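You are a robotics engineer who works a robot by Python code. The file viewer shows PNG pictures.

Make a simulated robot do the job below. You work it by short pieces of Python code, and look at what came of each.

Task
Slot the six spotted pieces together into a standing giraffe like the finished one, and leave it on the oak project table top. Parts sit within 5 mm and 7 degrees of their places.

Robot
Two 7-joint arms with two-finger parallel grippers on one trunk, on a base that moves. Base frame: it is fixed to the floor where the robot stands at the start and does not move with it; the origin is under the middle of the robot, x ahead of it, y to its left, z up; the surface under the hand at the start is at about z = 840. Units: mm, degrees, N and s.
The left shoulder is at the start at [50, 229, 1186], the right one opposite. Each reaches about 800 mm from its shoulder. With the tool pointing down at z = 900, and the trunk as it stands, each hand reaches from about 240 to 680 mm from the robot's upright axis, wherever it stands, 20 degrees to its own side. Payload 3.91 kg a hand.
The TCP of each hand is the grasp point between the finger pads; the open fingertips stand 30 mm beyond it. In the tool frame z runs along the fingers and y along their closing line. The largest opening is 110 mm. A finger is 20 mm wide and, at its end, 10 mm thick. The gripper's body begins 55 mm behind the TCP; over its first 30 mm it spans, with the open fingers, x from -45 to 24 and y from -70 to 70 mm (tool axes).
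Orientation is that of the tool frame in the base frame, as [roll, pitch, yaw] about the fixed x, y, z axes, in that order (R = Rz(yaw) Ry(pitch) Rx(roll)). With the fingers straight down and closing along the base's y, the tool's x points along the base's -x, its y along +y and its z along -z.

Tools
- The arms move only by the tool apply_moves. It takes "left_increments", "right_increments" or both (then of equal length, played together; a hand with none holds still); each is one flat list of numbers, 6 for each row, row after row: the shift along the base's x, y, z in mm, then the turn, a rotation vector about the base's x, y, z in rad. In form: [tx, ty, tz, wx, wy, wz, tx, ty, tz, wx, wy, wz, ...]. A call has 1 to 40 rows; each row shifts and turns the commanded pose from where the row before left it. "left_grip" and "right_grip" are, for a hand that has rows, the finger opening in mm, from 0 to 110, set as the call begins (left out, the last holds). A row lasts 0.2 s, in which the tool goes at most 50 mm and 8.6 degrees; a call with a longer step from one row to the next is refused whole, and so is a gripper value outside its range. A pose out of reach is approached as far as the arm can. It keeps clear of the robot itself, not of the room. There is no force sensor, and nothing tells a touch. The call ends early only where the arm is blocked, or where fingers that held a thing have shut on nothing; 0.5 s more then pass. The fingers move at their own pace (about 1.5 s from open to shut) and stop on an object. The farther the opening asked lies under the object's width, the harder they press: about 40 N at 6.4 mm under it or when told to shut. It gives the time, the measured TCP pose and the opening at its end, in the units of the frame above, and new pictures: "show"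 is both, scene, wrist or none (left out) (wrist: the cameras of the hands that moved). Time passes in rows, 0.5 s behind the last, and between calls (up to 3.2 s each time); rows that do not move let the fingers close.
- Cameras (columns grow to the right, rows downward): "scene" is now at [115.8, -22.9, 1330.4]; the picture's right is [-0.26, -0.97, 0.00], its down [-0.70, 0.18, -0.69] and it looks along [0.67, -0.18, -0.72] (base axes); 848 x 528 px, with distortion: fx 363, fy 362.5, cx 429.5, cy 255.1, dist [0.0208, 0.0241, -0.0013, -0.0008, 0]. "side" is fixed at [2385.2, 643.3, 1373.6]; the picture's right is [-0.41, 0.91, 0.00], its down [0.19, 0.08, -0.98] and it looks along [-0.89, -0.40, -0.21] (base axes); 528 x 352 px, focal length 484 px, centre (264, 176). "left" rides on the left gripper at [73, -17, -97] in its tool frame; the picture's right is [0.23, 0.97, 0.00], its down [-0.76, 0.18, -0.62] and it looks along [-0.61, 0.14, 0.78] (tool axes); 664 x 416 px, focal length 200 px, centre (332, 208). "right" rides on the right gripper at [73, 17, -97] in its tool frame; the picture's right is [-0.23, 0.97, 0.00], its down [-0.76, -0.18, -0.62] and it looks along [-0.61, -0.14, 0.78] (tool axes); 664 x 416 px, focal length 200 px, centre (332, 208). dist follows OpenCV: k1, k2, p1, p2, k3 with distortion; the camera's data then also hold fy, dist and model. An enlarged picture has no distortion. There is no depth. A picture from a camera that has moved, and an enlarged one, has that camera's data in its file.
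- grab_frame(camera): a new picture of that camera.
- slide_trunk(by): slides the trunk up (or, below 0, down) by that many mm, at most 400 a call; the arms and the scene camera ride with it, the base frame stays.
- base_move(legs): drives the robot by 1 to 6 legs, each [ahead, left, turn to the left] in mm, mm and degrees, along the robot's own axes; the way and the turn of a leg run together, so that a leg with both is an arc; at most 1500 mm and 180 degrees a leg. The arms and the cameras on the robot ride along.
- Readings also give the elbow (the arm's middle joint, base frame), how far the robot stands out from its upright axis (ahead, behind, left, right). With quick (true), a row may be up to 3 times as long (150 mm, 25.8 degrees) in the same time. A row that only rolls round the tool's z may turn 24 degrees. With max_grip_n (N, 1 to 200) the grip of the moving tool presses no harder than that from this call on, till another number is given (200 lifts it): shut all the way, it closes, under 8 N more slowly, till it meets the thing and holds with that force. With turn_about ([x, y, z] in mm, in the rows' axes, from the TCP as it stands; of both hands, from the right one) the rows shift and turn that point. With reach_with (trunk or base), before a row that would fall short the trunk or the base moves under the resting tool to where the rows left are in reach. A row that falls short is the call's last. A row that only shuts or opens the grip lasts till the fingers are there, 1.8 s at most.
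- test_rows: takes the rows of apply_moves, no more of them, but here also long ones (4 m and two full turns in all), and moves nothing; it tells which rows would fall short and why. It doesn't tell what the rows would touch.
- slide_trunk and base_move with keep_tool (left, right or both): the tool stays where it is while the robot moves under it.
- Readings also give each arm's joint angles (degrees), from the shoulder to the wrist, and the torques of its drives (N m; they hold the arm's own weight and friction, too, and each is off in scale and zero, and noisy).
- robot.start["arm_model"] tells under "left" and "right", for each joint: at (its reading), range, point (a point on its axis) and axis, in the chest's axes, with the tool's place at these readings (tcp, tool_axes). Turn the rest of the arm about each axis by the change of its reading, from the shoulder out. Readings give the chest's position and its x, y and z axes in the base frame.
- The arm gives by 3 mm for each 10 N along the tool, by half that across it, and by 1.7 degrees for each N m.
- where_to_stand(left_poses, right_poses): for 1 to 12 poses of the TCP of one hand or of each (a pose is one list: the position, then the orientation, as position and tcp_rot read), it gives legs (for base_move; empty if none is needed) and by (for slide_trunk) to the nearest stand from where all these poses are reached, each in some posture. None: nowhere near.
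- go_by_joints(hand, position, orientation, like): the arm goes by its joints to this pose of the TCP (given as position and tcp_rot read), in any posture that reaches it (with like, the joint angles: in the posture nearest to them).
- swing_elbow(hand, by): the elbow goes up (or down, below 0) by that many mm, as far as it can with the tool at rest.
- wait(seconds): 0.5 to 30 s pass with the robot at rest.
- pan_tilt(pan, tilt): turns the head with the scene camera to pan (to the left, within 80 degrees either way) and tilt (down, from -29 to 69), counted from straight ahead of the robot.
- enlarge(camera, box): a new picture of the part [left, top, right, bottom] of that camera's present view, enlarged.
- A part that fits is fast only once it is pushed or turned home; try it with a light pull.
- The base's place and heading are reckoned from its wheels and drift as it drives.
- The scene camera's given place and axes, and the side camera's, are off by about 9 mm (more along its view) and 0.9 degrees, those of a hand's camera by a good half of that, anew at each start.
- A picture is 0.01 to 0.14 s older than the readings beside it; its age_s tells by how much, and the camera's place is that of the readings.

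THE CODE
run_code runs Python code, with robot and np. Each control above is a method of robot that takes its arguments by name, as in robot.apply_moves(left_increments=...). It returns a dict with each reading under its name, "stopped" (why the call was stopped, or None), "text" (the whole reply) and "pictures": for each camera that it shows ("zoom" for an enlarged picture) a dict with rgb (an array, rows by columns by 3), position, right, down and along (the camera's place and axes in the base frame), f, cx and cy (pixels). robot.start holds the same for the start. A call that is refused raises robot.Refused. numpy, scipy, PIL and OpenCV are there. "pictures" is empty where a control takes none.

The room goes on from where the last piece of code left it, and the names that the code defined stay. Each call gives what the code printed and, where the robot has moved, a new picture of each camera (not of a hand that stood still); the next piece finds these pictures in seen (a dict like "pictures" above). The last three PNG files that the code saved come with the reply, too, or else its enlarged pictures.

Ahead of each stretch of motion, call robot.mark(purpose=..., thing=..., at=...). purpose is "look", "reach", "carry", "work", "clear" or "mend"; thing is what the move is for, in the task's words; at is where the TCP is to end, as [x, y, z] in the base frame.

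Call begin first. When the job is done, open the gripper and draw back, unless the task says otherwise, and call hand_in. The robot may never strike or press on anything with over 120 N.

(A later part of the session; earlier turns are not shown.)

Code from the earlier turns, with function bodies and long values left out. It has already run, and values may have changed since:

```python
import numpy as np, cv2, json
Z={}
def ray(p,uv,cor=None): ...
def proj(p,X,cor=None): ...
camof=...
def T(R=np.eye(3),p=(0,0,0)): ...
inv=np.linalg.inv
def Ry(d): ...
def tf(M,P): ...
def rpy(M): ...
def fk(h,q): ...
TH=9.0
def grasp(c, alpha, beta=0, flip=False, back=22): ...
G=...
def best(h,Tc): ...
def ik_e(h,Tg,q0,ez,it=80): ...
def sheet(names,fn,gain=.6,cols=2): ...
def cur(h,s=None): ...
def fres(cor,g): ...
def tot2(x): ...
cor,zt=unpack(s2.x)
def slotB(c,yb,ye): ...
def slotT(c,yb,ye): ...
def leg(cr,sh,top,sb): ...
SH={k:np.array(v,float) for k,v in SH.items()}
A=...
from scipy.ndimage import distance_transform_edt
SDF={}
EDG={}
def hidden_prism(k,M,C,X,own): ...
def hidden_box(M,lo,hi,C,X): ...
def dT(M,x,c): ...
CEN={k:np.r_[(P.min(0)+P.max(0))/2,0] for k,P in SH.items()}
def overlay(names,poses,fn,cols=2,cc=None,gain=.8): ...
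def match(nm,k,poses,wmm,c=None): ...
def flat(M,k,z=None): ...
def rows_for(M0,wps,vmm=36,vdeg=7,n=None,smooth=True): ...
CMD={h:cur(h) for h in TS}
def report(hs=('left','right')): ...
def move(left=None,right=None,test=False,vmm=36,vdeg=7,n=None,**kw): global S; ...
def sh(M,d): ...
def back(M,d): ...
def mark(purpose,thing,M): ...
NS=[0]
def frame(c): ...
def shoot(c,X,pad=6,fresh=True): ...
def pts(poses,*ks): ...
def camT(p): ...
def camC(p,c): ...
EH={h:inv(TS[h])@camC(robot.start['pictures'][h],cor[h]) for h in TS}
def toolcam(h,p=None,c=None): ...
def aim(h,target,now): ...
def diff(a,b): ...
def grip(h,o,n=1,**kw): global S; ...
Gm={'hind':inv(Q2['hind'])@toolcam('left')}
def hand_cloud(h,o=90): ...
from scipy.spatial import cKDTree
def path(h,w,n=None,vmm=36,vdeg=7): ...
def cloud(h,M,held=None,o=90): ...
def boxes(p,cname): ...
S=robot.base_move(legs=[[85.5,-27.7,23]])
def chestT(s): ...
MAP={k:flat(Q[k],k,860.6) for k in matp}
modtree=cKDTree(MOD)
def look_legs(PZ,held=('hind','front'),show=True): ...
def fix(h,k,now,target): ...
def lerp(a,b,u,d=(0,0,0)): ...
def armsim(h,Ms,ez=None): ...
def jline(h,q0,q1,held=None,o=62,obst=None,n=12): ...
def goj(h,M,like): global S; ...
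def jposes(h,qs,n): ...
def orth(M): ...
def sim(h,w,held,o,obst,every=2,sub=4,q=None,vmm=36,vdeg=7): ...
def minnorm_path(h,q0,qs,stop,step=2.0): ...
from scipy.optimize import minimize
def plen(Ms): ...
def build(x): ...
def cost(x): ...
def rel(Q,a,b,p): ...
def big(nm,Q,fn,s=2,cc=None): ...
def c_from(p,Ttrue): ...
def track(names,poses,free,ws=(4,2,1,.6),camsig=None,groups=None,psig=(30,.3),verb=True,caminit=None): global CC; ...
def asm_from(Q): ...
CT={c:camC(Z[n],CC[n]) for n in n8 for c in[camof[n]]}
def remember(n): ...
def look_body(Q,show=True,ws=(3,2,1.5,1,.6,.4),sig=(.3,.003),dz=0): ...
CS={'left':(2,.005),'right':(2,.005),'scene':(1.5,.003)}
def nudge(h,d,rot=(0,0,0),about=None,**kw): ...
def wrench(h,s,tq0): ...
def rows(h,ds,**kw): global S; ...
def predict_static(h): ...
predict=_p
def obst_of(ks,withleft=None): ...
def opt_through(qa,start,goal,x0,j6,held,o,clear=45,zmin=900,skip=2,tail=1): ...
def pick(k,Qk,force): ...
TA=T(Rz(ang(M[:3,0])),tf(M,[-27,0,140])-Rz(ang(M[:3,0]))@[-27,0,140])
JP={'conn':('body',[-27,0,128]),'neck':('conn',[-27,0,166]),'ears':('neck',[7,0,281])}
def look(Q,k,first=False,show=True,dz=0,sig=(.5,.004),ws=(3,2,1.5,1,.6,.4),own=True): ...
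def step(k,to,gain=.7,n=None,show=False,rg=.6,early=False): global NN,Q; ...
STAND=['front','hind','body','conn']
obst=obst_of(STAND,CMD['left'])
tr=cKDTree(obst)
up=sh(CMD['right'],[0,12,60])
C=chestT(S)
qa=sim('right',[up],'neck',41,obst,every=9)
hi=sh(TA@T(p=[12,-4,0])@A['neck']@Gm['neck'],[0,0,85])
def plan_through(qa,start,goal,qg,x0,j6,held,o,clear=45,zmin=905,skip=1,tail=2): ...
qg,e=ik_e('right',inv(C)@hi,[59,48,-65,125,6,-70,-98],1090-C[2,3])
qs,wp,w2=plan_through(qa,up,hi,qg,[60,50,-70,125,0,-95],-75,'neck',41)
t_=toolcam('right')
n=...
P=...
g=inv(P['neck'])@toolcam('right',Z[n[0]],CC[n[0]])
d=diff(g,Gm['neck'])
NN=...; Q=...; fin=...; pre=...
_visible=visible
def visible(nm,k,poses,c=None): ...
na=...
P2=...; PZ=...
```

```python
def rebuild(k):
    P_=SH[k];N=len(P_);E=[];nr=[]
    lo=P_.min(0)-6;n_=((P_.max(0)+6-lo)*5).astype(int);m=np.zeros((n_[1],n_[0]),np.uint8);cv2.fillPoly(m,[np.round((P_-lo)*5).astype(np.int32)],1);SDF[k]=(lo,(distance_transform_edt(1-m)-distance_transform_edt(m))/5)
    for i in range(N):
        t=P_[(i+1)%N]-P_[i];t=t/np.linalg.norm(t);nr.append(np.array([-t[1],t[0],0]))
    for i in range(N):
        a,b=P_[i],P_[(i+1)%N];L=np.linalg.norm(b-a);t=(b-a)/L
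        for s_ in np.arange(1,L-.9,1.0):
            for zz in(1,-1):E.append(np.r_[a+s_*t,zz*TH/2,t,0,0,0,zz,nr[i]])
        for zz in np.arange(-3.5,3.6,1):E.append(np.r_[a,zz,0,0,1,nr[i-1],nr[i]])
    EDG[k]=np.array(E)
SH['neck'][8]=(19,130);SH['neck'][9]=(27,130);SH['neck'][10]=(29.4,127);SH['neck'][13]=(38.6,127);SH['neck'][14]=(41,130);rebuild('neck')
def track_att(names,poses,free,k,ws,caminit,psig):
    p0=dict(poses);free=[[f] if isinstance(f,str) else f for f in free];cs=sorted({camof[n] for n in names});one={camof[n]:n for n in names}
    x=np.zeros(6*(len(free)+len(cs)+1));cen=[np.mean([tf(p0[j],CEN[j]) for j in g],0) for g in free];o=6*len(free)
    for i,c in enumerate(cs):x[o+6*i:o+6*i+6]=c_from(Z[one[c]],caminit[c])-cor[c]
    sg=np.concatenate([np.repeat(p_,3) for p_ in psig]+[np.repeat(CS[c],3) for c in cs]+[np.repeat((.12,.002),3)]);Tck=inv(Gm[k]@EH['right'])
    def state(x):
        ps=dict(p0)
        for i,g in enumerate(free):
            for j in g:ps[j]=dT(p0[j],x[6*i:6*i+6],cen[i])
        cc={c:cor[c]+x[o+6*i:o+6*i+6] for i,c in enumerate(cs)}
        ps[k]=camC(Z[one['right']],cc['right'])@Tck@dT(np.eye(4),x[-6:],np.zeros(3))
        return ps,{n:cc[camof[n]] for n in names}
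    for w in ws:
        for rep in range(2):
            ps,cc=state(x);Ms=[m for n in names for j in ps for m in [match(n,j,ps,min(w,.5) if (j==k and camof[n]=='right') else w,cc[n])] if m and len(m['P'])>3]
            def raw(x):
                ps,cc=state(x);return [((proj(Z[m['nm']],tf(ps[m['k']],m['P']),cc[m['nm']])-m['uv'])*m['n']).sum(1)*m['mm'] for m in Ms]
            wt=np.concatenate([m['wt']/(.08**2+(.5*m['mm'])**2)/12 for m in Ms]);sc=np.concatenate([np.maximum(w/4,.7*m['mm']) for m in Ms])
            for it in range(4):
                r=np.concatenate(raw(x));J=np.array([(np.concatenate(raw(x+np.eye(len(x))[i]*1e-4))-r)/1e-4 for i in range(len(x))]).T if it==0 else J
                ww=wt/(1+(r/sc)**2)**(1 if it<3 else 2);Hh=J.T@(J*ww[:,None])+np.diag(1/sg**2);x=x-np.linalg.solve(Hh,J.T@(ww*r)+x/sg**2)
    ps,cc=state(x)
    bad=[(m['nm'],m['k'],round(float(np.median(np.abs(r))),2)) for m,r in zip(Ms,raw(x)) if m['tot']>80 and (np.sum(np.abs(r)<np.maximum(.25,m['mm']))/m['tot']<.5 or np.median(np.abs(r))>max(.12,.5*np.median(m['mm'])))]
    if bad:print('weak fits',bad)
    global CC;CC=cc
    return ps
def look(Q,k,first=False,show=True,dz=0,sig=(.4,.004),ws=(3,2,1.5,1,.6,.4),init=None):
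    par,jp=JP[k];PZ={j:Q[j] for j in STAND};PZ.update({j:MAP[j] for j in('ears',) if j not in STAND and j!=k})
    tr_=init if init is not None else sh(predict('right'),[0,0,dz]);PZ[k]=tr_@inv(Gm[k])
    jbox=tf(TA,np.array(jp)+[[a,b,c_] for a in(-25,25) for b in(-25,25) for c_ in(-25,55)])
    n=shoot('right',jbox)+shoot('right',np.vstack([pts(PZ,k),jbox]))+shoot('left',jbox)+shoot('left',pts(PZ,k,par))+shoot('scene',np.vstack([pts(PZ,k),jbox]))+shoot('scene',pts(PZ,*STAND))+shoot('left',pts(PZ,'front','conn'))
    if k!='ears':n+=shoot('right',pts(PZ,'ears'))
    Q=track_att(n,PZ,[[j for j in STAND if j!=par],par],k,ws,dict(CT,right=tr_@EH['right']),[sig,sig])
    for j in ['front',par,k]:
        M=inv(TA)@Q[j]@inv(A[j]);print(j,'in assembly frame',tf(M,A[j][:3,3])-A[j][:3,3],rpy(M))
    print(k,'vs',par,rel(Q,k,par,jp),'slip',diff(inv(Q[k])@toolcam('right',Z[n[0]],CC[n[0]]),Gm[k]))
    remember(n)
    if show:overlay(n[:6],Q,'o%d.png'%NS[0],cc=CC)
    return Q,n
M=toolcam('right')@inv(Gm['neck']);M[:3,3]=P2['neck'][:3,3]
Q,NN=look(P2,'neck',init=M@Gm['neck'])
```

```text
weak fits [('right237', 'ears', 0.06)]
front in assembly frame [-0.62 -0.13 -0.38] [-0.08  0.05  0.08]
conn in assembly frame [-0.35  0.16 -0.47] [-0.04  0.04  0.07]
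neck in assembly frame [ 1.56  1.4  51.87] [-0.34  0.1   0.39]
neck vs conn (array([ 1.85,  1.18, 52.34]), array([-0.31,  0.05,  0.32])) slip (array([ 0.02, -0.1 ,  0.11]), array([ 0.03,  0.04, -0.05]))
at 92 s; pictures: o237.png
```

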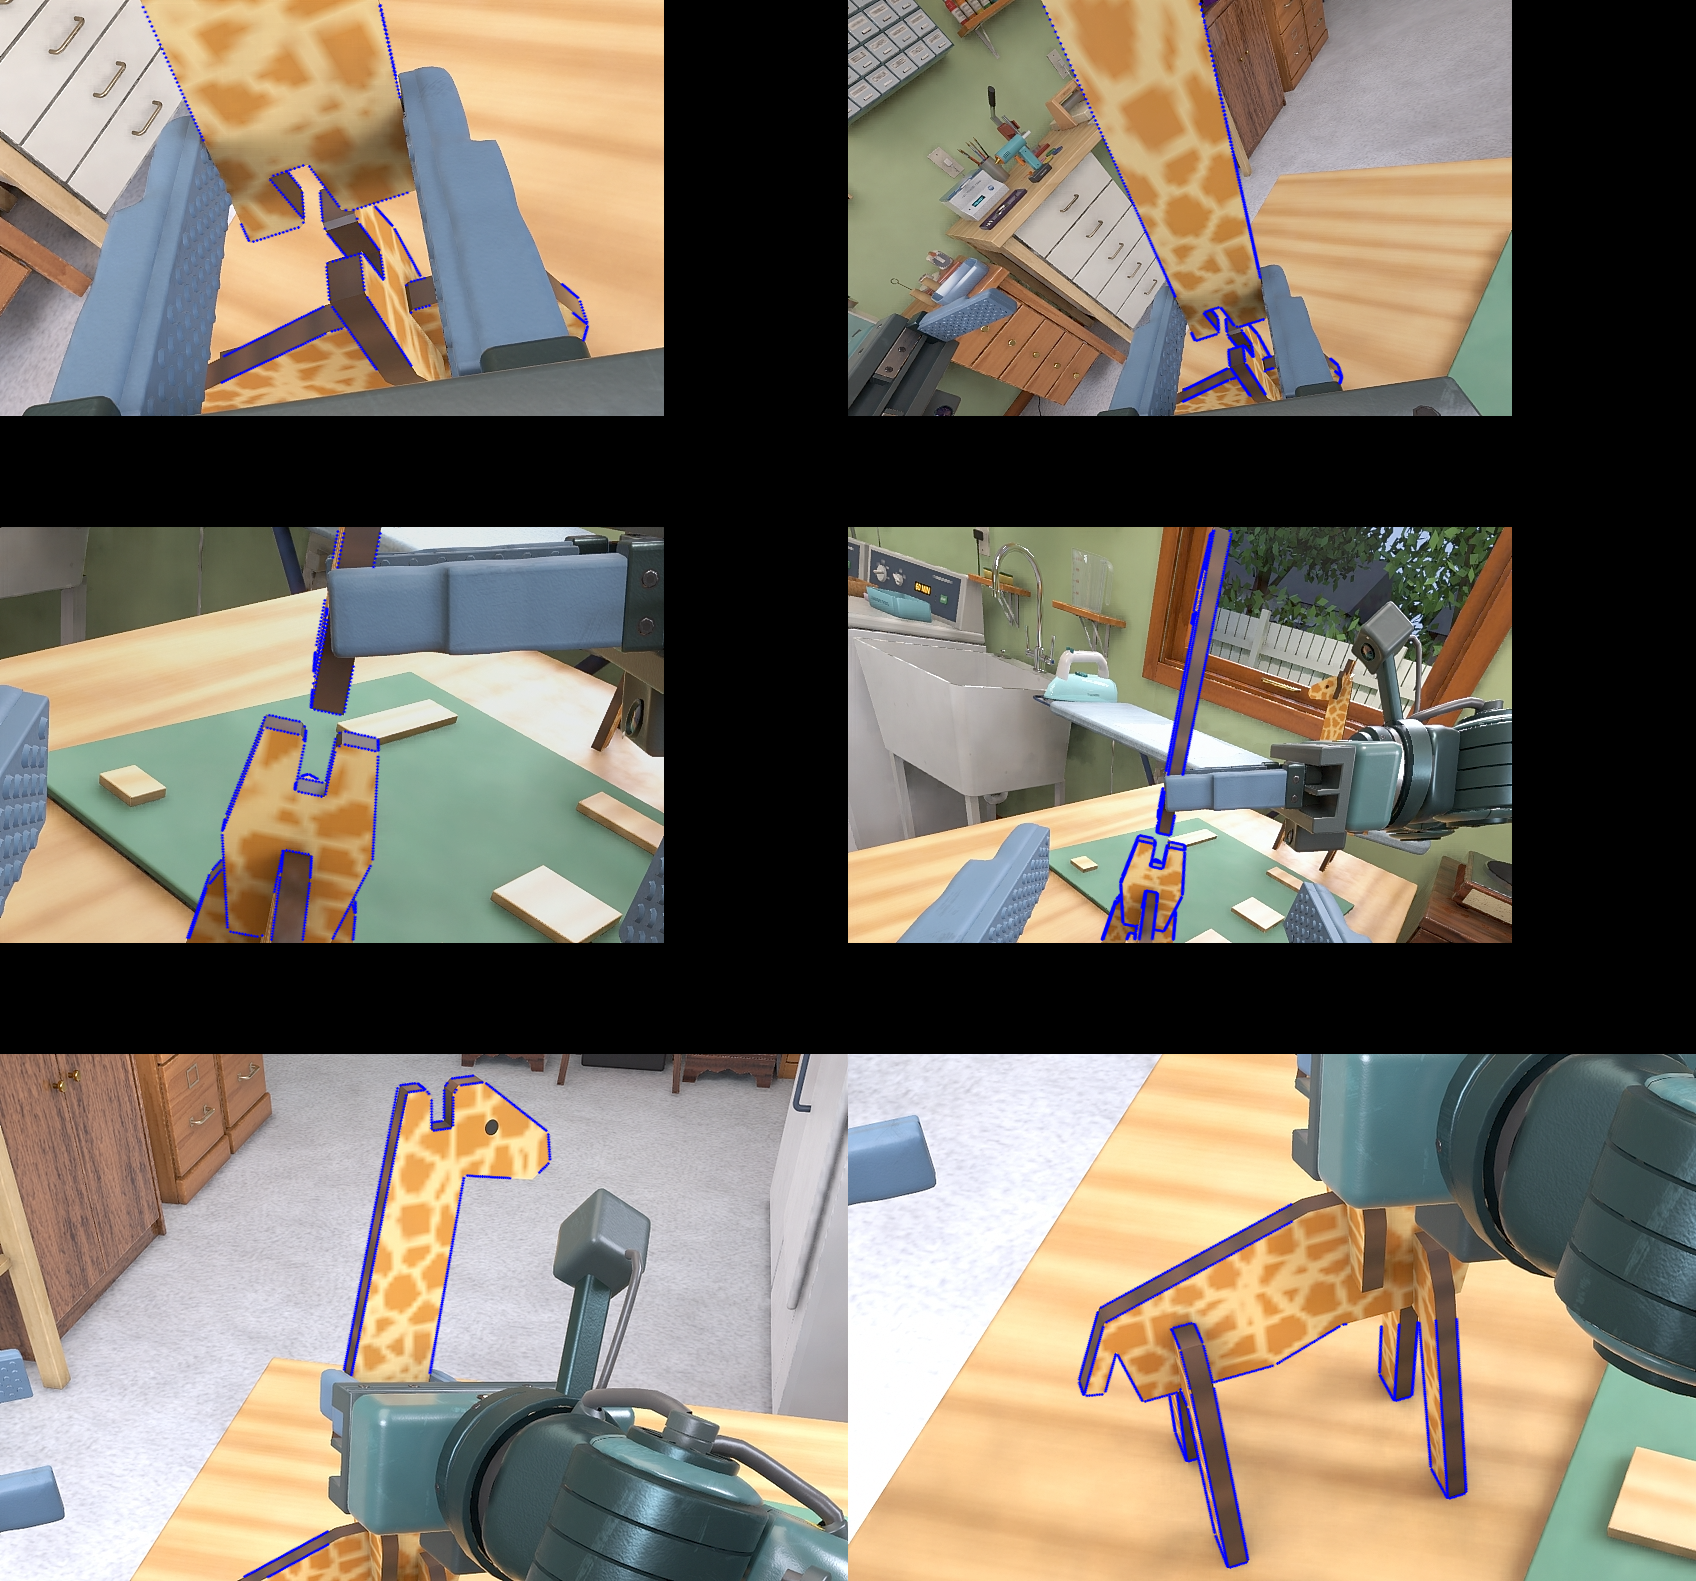

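```python
mark('work','neck and head',fin)
e=step('neck',40.5,gain=.7)
if np.abs(e[:2]).max()<1.3:
    e=step('neck',23,gain=.6,early=True)
overlay([NN[0],NN[2]],Q,'o%d.png'%NS[0],cc=CC)
```

```text
t 93.5 stopped None chest [91.9, -10.1, 1185.3] base [90.0, -13.8, 23.2]
right [626.5, 84.3, 1051.8] [-140.3, -70.6, -8.6] open 39.5 q [46.2, 41.7, -58.3, 124.7, -2.5, -67.4, -102.6] elb [472.2, -308.0, 1023.7] tq [12.25, 0.64, 5.28, 0.83, -0.64, 0.64, -0.19] err [ 1.21 -1.33 -3.27] [ 0.19  0.15 -0.27]
front in assembly frame [-0.13 -0.43 -0.28] [-0.14 -0.06  0.11]
conn in assembly frame [-0.18  0.03 -0.36] [-0.08 -0.03 -0.02]
neck in assembly frame [ 1.27  1.   38.43] [-0.37  0.28 -0.44]
neck vs conn (array([ 1.48,  0.86, 38.79]), array([-0.29,  0.31, -0.42])) slip (array([0.03, 0.02, 0.07]), array([-0.06,  0.04,  0.02]))
at 93 s; pictures: scene, right, side, o245.png
```

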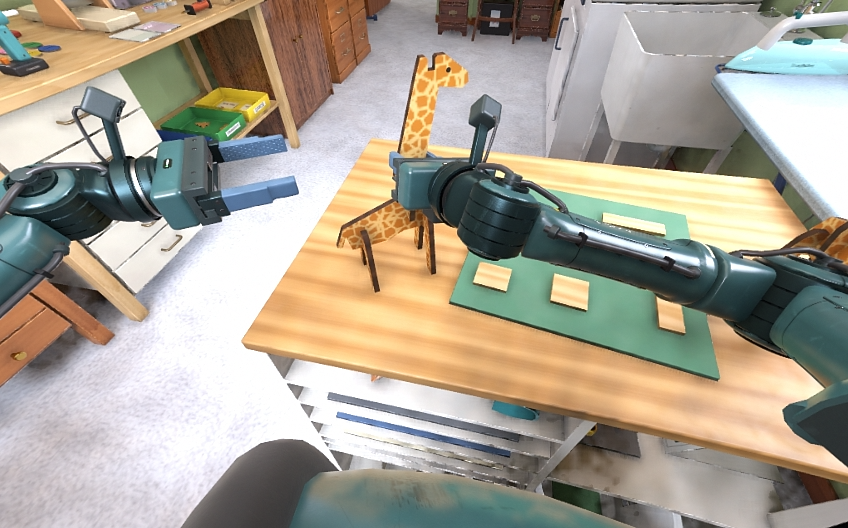

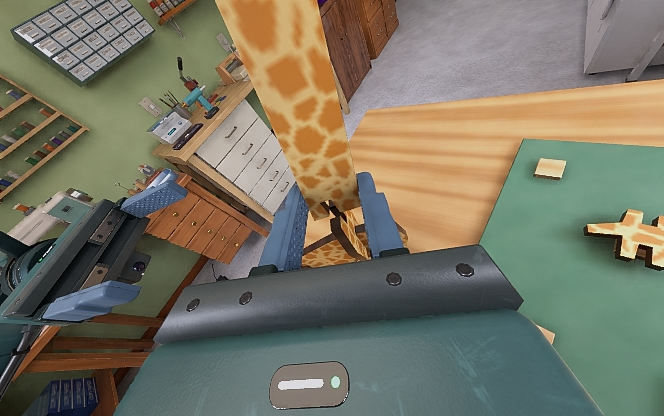

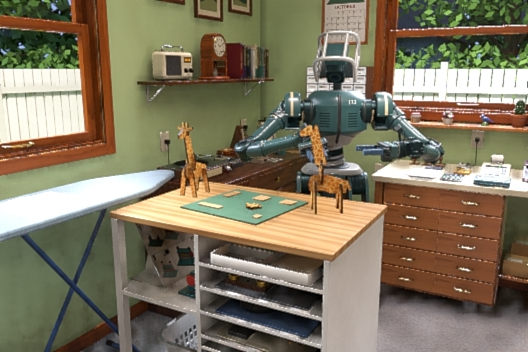

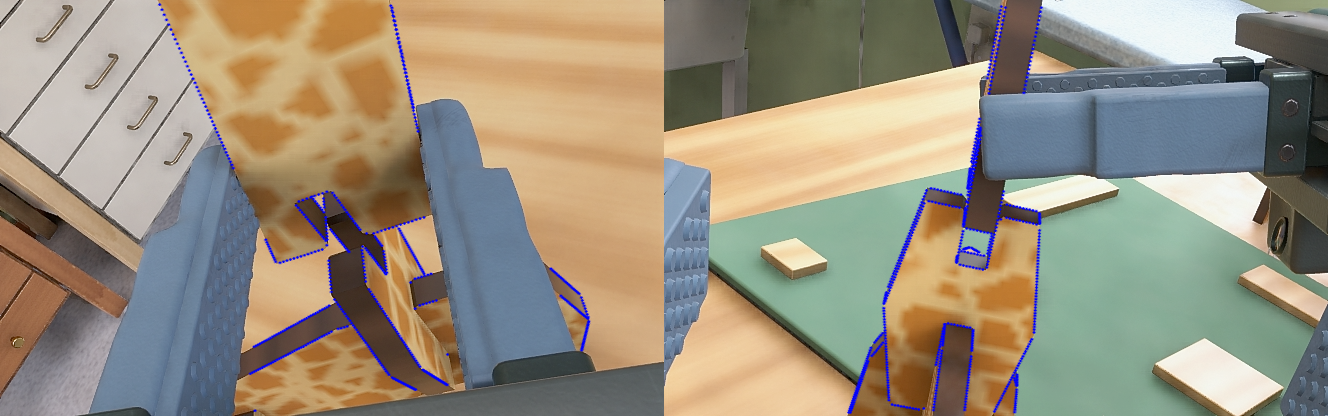

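```python
rows('right',[[-1.2,-.7,-.3],[0,0,-1.2],[0,0,-2],[0,0,-3.5],[0,0,-4],[0,0,-3.5]])
Q,NN=look(Q,'neck',show=False)
overlay([NN[0],NN[2]],Q,'o%d.png'%NS[0],cc=CC)
```

```text
t 94.9 stopped None chest [91.9, -10.1, 1185.3] base [90.0, -13.8, 23.2]
right [625.8, 85.1, 1038.2] [-140.2, -70.7, -8.6] open 39.5 q [44.3, 41.5, -59.2, 124.1, -5.3, -66.2, -101.4] elb [464.9, -308.0, 1018.9] tq [11.41, 1.68, 5.16, 0.77, -0.62, 0.66, -0.15] err [ 1.72 -1.22 -2.37] [ 0.2   0.05 -0.17]
front in assembly frame [ 0.11 -0.52 -0.21] [-0.16 -0.08  0.13]
conn in assembly frame [-0.07 -0.09 -0.25] [-0.07 -0.29 -0.05]
neck in assembly frame [-0.36 -0.52 24.58] [-0.31  0.24 -0.39]
neck vs conn (array([ 0.03, -0.51, 24.83]), array([-0.25,  0.53, -0.33])) slip (array([ 0.03, -0.02,  0.07]), array([-0.01,  0.01,  0.  ]))
at 95 s; pictures: scene, right, side, o253.png
```

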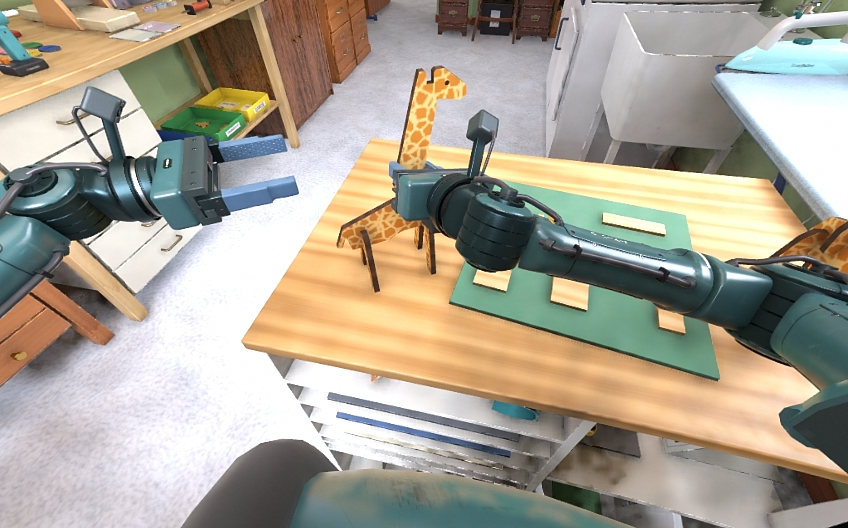

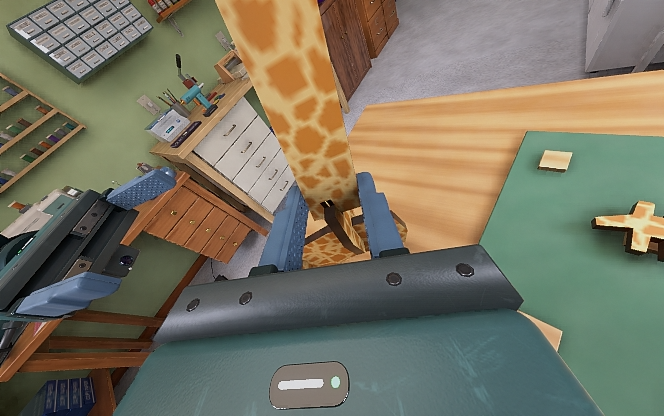

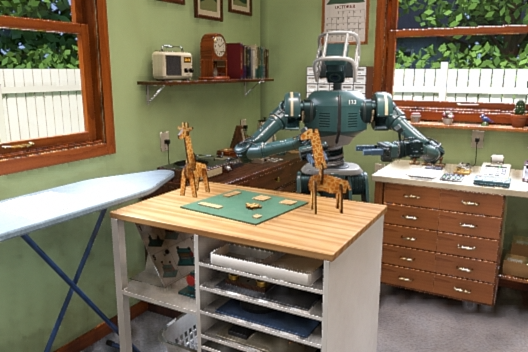

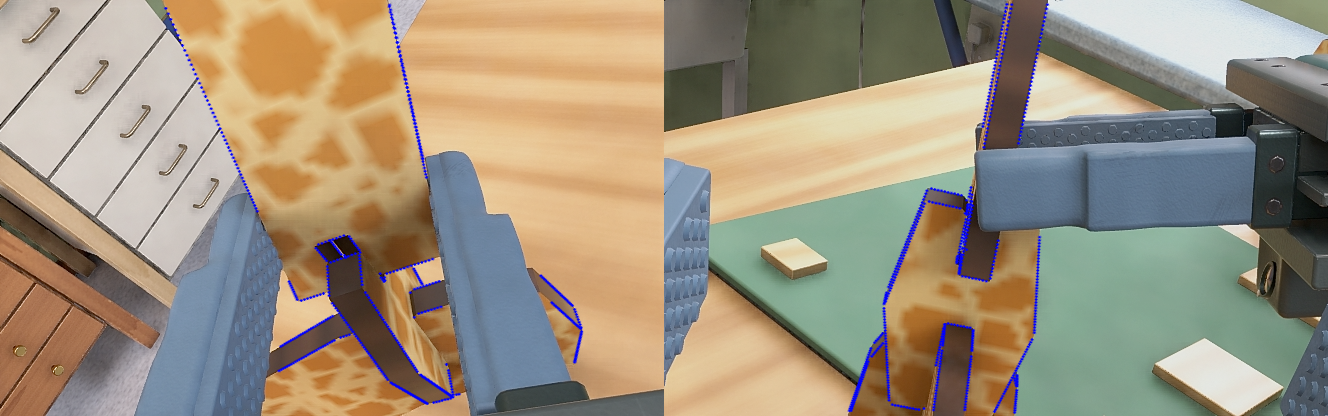

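```python
tq0=np.array(S['right_joint torques'])
rows('right',[[.1,.3,-1.5],[0,0,-2.5],[0,0,-2.5],[0,0,-2.5],[0,0,-3],[0,0,-3]])
Q,NN=look(Q,'neck',show=False);e=rel(Q,'neck','conn',JP['neck'][1])[0];print('force',wrench('right',S,tq0))
if e[2]<13:
    e=step('neck',-3,gain=0,n=6,rg=.4);print('force',wrench('right',S,tq0))
overlay([NN[0],NN[2]],Q,'o%d.png'%NS[0],cc=CC)
```

```text
t 96.4 stopped None chest [91.9, -10.1, 1185.3] base [90.0, -13.8, 23.2]
right [625.1, 85.1, 1022.2] [-140.2, -70.5, -8.7] open 39.5 q [42.5, 41.6, -60.0, 123.2, -7.8, -64.6, -100.1] elb [463.9, -309.2, 1014.2] tq [11.48, 0.66, 4.98, 1.18, -0.71, 0.52, -0.15] err [ 0.71 -1.28 -3.37] [ 0.23  0.24 -0.27]
front in assembly frame [ 0.11 -0.46 -0.07] [-0.2  -0.17  0.16]
conn in assembly frame [ 0.11 -0.31 -0.26] [ 0.32 -0.15 -0.09]
neck in assembly frame [ 0.12 -1.07  9.52] [-0.49  0.2  -0.43]
neck vs conn (array([ 0.14, -0.49,  9.78]), array([-0.81,  0.35, -0.35])) slip (array([ 0.03, -0.01,  0.05]), array([0.01, 0.01, 0.  ]))
force (array([-1.8, -1.1,  0.5]), array([-0.  , -0.12, -0.47]))
t 97.7 stopped None chest [91.1, -9.6, 1185.2] base [90.0, -13.8, 23.2]
right [624.8, 85.2, 1013.7] [-139.0, -71.5, -9.7] open 39.5 q [41.0, 41.5, -60.5, 122.1, -10.8, -63.0, -98.9] elb [455.2, -311.8, 1007.5] tq [9.44, 1.95, 3.84, 0.43, -0.29, 0.44, -0.11] err [ 0.43 -1.13  1.04] [ 0.42 -0.45 -0.27]
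front in assembly frame [ 0.21 -0.54  0.06] [-0.11 -0.21  0.13]
conn in assembly frame [-0.07 -0.4  -0.31] [ 0.36 -0.13 -0.14]
neck in assembly frame [ 0.03 -0.76 -0.22] [ 0.39  0.13 -0.37]
neck vs conn (array([ 0.18, -0.13,  0.1 ]), array([ 0.02,  0.26, -0.23])) slip (array([ 0.04, -0.02,  0.05]), array([ 0.02,  0.01, -0.  ]))
force (array([ 0.3, -2.4, -3.5]), array([ 0.33,  0.04, -0.05]))
at 98 s; pictures: scene, right, left, side, o269.png
```

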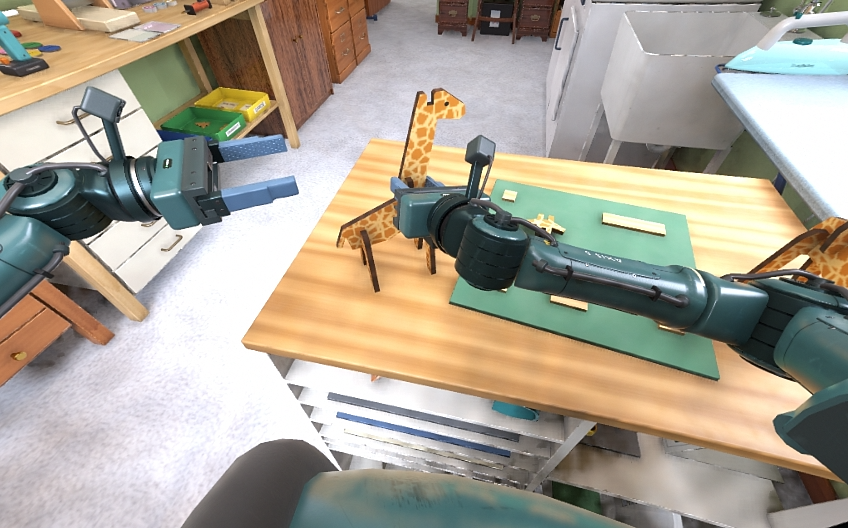

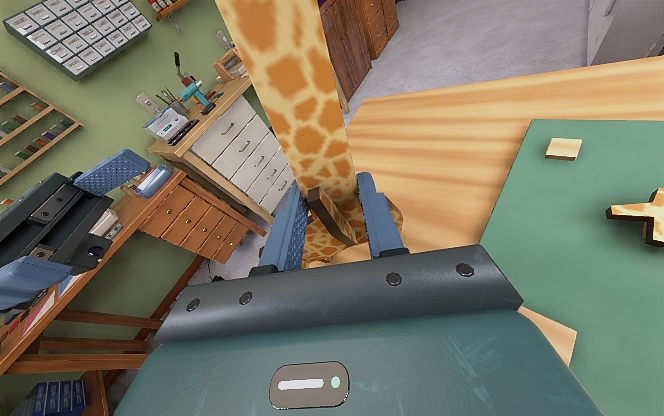

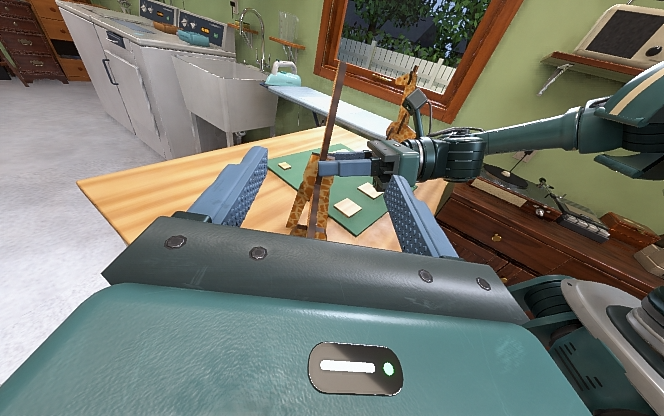

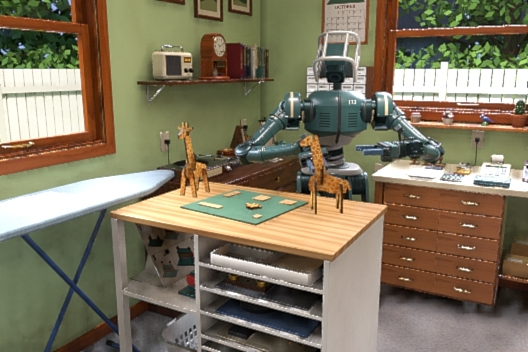

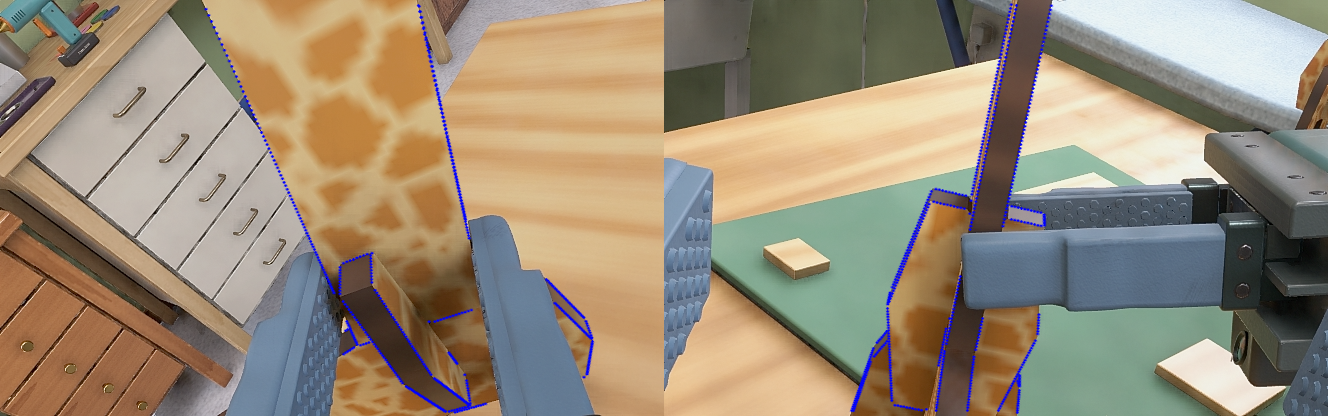

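```python
STAND=['front','hind','body','conn','neck']
mark('clear','neck and head',back(CMD['right'],55))
rows('right',[[0,0,2],[0,0,1.5]],right_grip=55)
obst=obst_of(STAND,CMD['left']);tr=cKDTree(obst);C=chestT(S)
G['ears']=grasp((0,16),0,back=22);preE=back(MAP['ears']@G['ears'],45)
w0=back(CMD['right'],55);w1=sh(back(CMD['right'],58),TA[:3,:3]@[45,0,0])
qa=sim('right',[w0,w1],None,55,obst,every=2)
qg,e=ik_e('right',inv(C)@preE,[75,50,-75,72,-95,80,-120],1140-C[2,3]);print(qg)
qs,wp,w2=plan_through(qa,w1,preE,qg,[60,80,-70,100,-90,-100],75,None,100,clear=45,zmin=905,tail=1)
sim('right',[w0,w1]+wp+w2,None,100,obst);move(right=[w0,w1]+wp+w2,test=True)
```

```text
t 98.4 stopped None chest [91.3, -9.5, 1185.1] base [90.0, -13.8, 23.2]
right [625.1, 84.6, 1014.1] [-140.0, -71.2, -8.5] open 54.6 q [41.3, 41.7, -60.5, 122.1, -10.0, -62.8, -99.3] elb [454.3, -312.2, 1013.2] tq [11.82, 0.94, 5.0, 1.44, -0.58, 0.47, -0.2] err [ 0.73 -1.73 -2.06] [ 0.15 -0.11 -0.02]
2 [ 599.   66. 1024.] [ 40.  45. -60. 130. -10. -67. -99.] dq 4 0.0 elb [ 452. -329. 1013.] minz 982 obst 18 230 model 405 183
4 [ 594.   28. 1030.] [ 37.  54. -58. 135.  -8. -65. -97.] dq 4 0.0 elb [ 440. -370. 1034.] minz 988 obst 36 258 model 370 167
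5 [ 600.   17. 1031.] [ 37.  56. -57. 135.  -8. -62. -96.] dq 3 0.0 elb [ 436. -382. 1043.] minz 989 obst 38 261 model 358 166
[  77.33   48.61  -81.01   67.1   -97.47   86.23 -127.14]
[  57.84   97.09  -58.26   92.25  -60.35 -105.94] 29.241668267867716
2 [ 599.   65. 1025.] [ 40.  45. -60. 130. -10. -67. -99.] dq 5 0.0 elb [ 452. -331. 1014.] minz 983 obst 37 231 model 404 182
4 [ 603.   24. 1036.] [ 38.  55. -57. 134.  -8. -62. -97.] dq 5 0.0 elb [ 439. -377. 1042.] minz 994 obst 33 256 model 364 166
6 [ 629.   17. 1058.] [ 38.  62. -56. 130. -14. -45. -98.] dq 8 0.001 elb [ 433. -400. 1064.] minz 1015 obst 32 241 model 324 170
8 [ 646.   12. 1076.] [  40.   66.  -55.  125.  -20.  -29. -100.] dq 8 0.001 elb [ 428. -415. 1083.] minz 1023 obst 28 229 model 291 179
10 [ 657.   -0. 1084.] [  41.   70.  -54.  120.  -25.  -13. -102.] dq 8 0.0 elb [ 421. -428. 1102.] minz 1020 obst 29 229 model 260 192
12 [ 664.  -22. 1084.] [  43.   75.  -53.  115.  -29.    2. -105.] dq 8 0.0 elb [ 413. -441. 1122.] minz 1015 obst 50 244 model 212 203
14 [ 669.  -57. 1075.] [  46.   80.  -55.  110.  -33.   18. -108.] dq 8 0.001 elb [ 402. -454. 1144.] minz 1010 obst 70 272 model 162 202
16 [ 674.  -84. 1054.] [  50.   80.  -57.  105.  -43.   32. -107.] dq 6 0.0 elb [ 402. -455. 1150.] minz 996 obst 87 290 model 140 180
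18 [ 683.  -82. 1019.] [  54.   75.  -59.   98.  -53.   42. -111.] dq 5 0.0 elb [ 422. -437. 1135.] minz 956 obst 90 274 model 149 174
20 [693. -82. 985.] [  58.   69.  -62.   91.  -63.   52. -114.] dq 5 0.0 elb [ 443. -416. 1125.] minz 921 obst 112 255 model 158 175
22 [704. -88. 956.] [  62.   64.  -66.   85.  -72.   62. -118.] dq 5 0.0 elb [ 463. -393. 1121.] minz 896 obst 103 235 model 179 179
24 [718. -99. 936.] [  67.   59.  -70.   79.  -81.   71. -121.] dq 5 0.0 elb [ 481. -368. 1122.] minz 882 obst 111 215 model 209 185
26 [ 733. -115.  927.] [  72.   54.  -75.   73.  -90.   79. -124.] dq 4 0.0 elb [ 498. -343. 1129.] minz 883 obst 116 195 model 245 194
28 [ 747. -131.  927.] [  76.   49.  -79.   68.  -97.   86. -126.] dq 3 0.0 elb [ 510. -320. 1137.] minz 896 obst 113 178 model 265 204
29 [ 750. -134.  928.] [  77.   49.  -80.   67.  -98.   87. -127.] dq 1 0.0 elb [ 512. -317. 1138.] minz 898 obst 114 177 model 263 205
29 rows every row is in reach
at 98 s; pictures: scene, right, left, side
```

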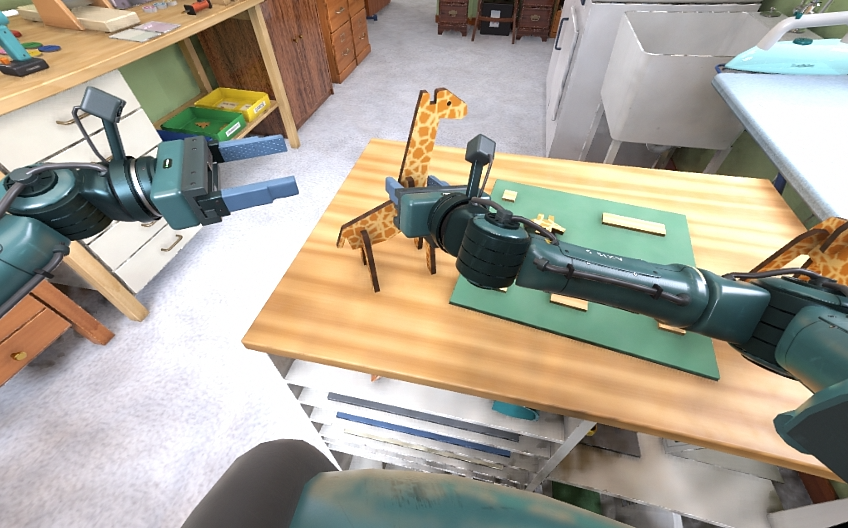

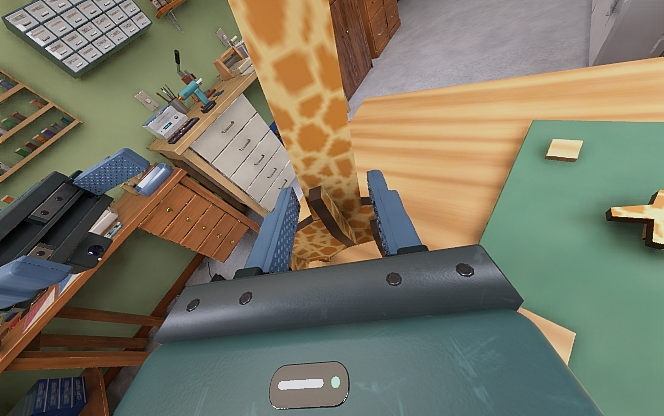

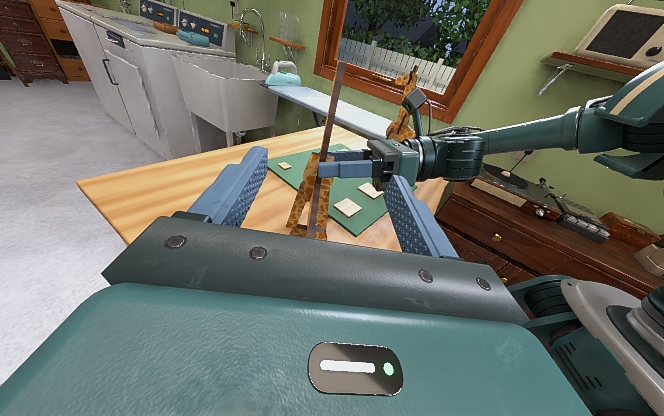

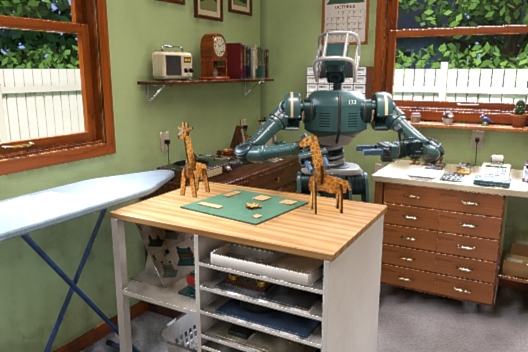

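```python
w1=sh(back(CMD['right'],58),TA[:3,:3]@[85,0,0])
qa=sim('right',[w0,w1],None,55,obst,every=9)
qs,wp,w2=plan_through(qa,w1,preE,qg,[58,97,-58,92,-60,-106],75,None,55,clear=50,zmin=905,tail=1)
w2=[sh(M,[0,0,d]) for M,d in zip(w2,[3,12,20,18,0])]
sim('right',[w0,w1]+wp+w2,None,55,obst)
cl=[round(tr.query(cloud('right',M,None,55))[0].min()) for M in path('right',[w0,w1]+wp,vmm=28)];print(cl)
if min(cl[4:])>=26 and min(cl[8:])>40:
    move(right=[w0,w1]+wp,vmm=28)
    if S['right_joint angles'][5]>12 and not S['stopped']:
        mark('reach','ears',MAP['ears']@G['ears'])
        move(right=w2,right_grip=98)
        PZ={k:Q[k] for k in STAND};PZ['ears']=MAP['ears']
        n9=shoot('right',pts(PZ,'ears'))
        Qe=track(n9,PZ,['ears'],ws=(5,3,2,1,.6),psig=(10,.01));print(diff(Qe['ears'],MAP['ears']))
        overlay(n9,Qe,'o%d.png'%NS[0])
```

```text
6 [ 620.  -18. 1031.] [ 35.  65. -54. 134.  -6. -54. -92.] dq 3 0.0 elb [ 421. -415. 1072.] minz 989 obst 51 263 model 322 176
[  72.18   88.78  -81.26   83.82  -59.13 -113.5 ] 27.374248085228928
2 [ 599.   65. 1025.] [ 40.  45. -60. 130. -10. -67. -99.] dq 4 0.0 elb [ 452. -330. 1014.] minz 983 obst 18 231 model 404 182
4 [ 604.   12. 1030.] [ 36.  58. -57. 135.  -7. -61. -95.] dq 7 0.001 elb [ 434. -387. 1047.] minz 988 obst 38 261 model 353 166
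6 [ 632.  -13. 1039.] [ 36.  66. -54. 131.  -9. -46. -94.] dq 9 0.001 elb [ 421. -419. 1078.] minz 997 obst 42 254 model 311 178
8 [ 650.   -8. 1052.] [ 37.  68. -55. 126. -14. -32. -98.] dq 7 0.0 elb [ 420. -424. 1089.] minz 1011 obst 32 240 model 280 184
10 [ 662.   -9. 1057.] [  40.   70.  -55.  120.  -18.  -17. -103.] dq 7 0.0 elb [ 419. -430. 1100.] minz 1003 obst 33 235 model 257 191
12 [ 670.  -19. 1055.] [  42.   73.  -57.  114.  -22.   -2. -107.] dq 7 0.0 elb [ 417. -436. 1113.] minz 993 obst 46 240 model 227 196
14 [ 675.  -42. 1044.] [  47.   76.  -61.  109.  -27.   12. -110.] dq 7 0.001 elb [ 413. -443. 1130.] minz 981 obst 67 257 model 186 200
16 [ 679.  -72. 1026.] [  53.   78.  -65.  103.  -37.   26. -109.] dq 7 0.001 elb [ 411. -447. 1142.] minz 972 obst 95 278 model 153 187
18 [ 683.  -71. 1004.] [  56.   74.  -67.   97.  -45.   37. -113.] dq 5 0.0 elb [ 426. -434. 1135.] minz 958 obst 105 268 model 163 180
20 [688. -69. 984.] [  61.   70.  -69.   92.  -55.   47. -115.] dq 5 0.0 elb [ 444. -416. 1131.] minz 936 obst 101 251 model 169 178
22 [697. -74. 967.] [  66.   65.  -72.   87.  -64.   56. -117.] dq 5 0.0 elb [ 462. -397. 1131.] minz 919 obst 97 234 model 179 178
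24 [709. -85. 953.] [  71.   61.  -75.   82.  -73.   66. -120.] dq 5 0.0 elb [ 478. -377. 1135.] minz 907 obst 106 218 model 201 182
26 [ 724. -102.  941.] [  75.   56.  -79.   76.  -82.   74. -123.] dq 4 0.0 elb [ 494. -354. 1141.] minz 899 obst 111 201 model 232 188
28 [ 740. -122.  932.] [  79.   51.  -84.   70.  -90.   81. -125.] dq 4 0.0 elb [ 507. -330. 1148.] minz 898 obst 110 184 model 262 198
30 [ 750. -134.  928.] [  81.   49.  -87.   67.  -94.   84. -127.] dq 1 0.0 elb [ 513. -317. 1150.] minz 898 obst 114 177 model 264 204
[5, 5, 18, 28, 34, 40, 45, 42, 36, 32, 31, 33, 38, 46, 56, 67, 81, 92, 100]
at 98 s; pictures: none, as the robot has not moved
```

```python
w1=sh(back(CMD['right'],58),TA[:3,:3]@[118,0,0])
qa=sim('right',[w0,w1],None,55,obst,every=9)
qs,wp,w2=plan_through(qa,w1,preE,qg,[72,89,-81,84,-59,-113],75,None,55,clear=50,zmin=905,tail=1)
w2=[sh(M,[0,0,d]) for M,d in zip(w2,[3,12,20,18,0])]
cl=[round(tr.query(cloud('right',M,None,55))[0].min()) for M in path('right',[w0,w1]+wp,vmm=30)];print(cl)
al=[cloud('right',M,None,98) for M in path('right',[w0,w1]+wp+w2)];mz=min(X[:,2].min() for X in al);mm=min(modtree.query(X)[0].min() for X in al);print(mz,mm)
if min(cl[4:])>=26 and min(cl[7:])>38 and mz>885 and mm>80:
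    move(right=[w0,w1]+wp,vmm=30)
    if S['right_joint angles'][5]>12 and not S['stopped']:
        mark('reach','ears',MAP['ears']@G['ears'])
        move(right=w2,right_grip=98)
        PZ={k:Q[k] for k in STAND};PZ['ears']=MAP['ears']
        n9=shoot('right',pts(PZ,'ears'))
        Qe=track(n9,PZ,['ears'],ws=(5,3,2,1,.6),psig=(10,.01));print(diff(Qe['ears'],MAP['ears']))
        overlay(n9,Qe,'o%d.png'%NS[0])
```

```text
7 [ 637.  -46. 1031.] [ 33.  72. -52. 133.  -5. -47. -88.] dq 3 0.0 elb [ 408. -437. 1097.] minz 989 obst 71 267 model 294 195
[  74.03   75.52  -79.01   72.79  -70.08 -110.68] 25.714413427923756
[5, 5, 18, 28, 34, 45, 54, 63, 59, 50, 44, 43, 44, 49, 57, 69, 84, 91, 95]
893.5098952273493 167.4398160196494
t 102.5 stopped None chest [91.3, -9.5, 1185.1] base [90.0, -13.8, 23.2]
right [708.6, -60.9, 1026.5] [114.8, -48.4, 140.1] open 54.6 q [47.5, 72.2, -57.4, 98.0, -38.1, 24.5, -108.4] elb [424.8, -433.9, 1119.7] tq [10.51, 6.08, 6.55, -0.13, 0.25, -0.48, -0.11] err [-0.83 -3.06 -4.07] [0.27 0.01 0.01]
t 106.0 stopped None chest [92.4, -10.5, 1184.8] base [90.0, -13.8, 23.2]
right [751.6, -136.7, 925.7] [-179.9, -0.2, 168.3] open 97.7 q [79.4, 48.7, -84.9, 66.3, -95.1, 84.7, -127.5] elb [514.9, -317.8, 1146.2] tq [15.37, 0.84, 5.21, -1.17, 0.03, 0.15, -0.18] err [ 1.94 -2.43 -1.9 ] [-0.06  0.22 -0.18]
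   right270 ears 359 / 389 med 0.03 in 0.91
   ['ears'] [-1.03 -0.78  0.25] [-0.01  0.12  0.07] sd [0.13 0.07 0.27] [0.25 0.3  0.11]
(array([-1.03, -0.77,  0.23]), array([-0.01,  0.12,  0.07]))
at 106 s; pictures: scene, right, side, o270.png
```

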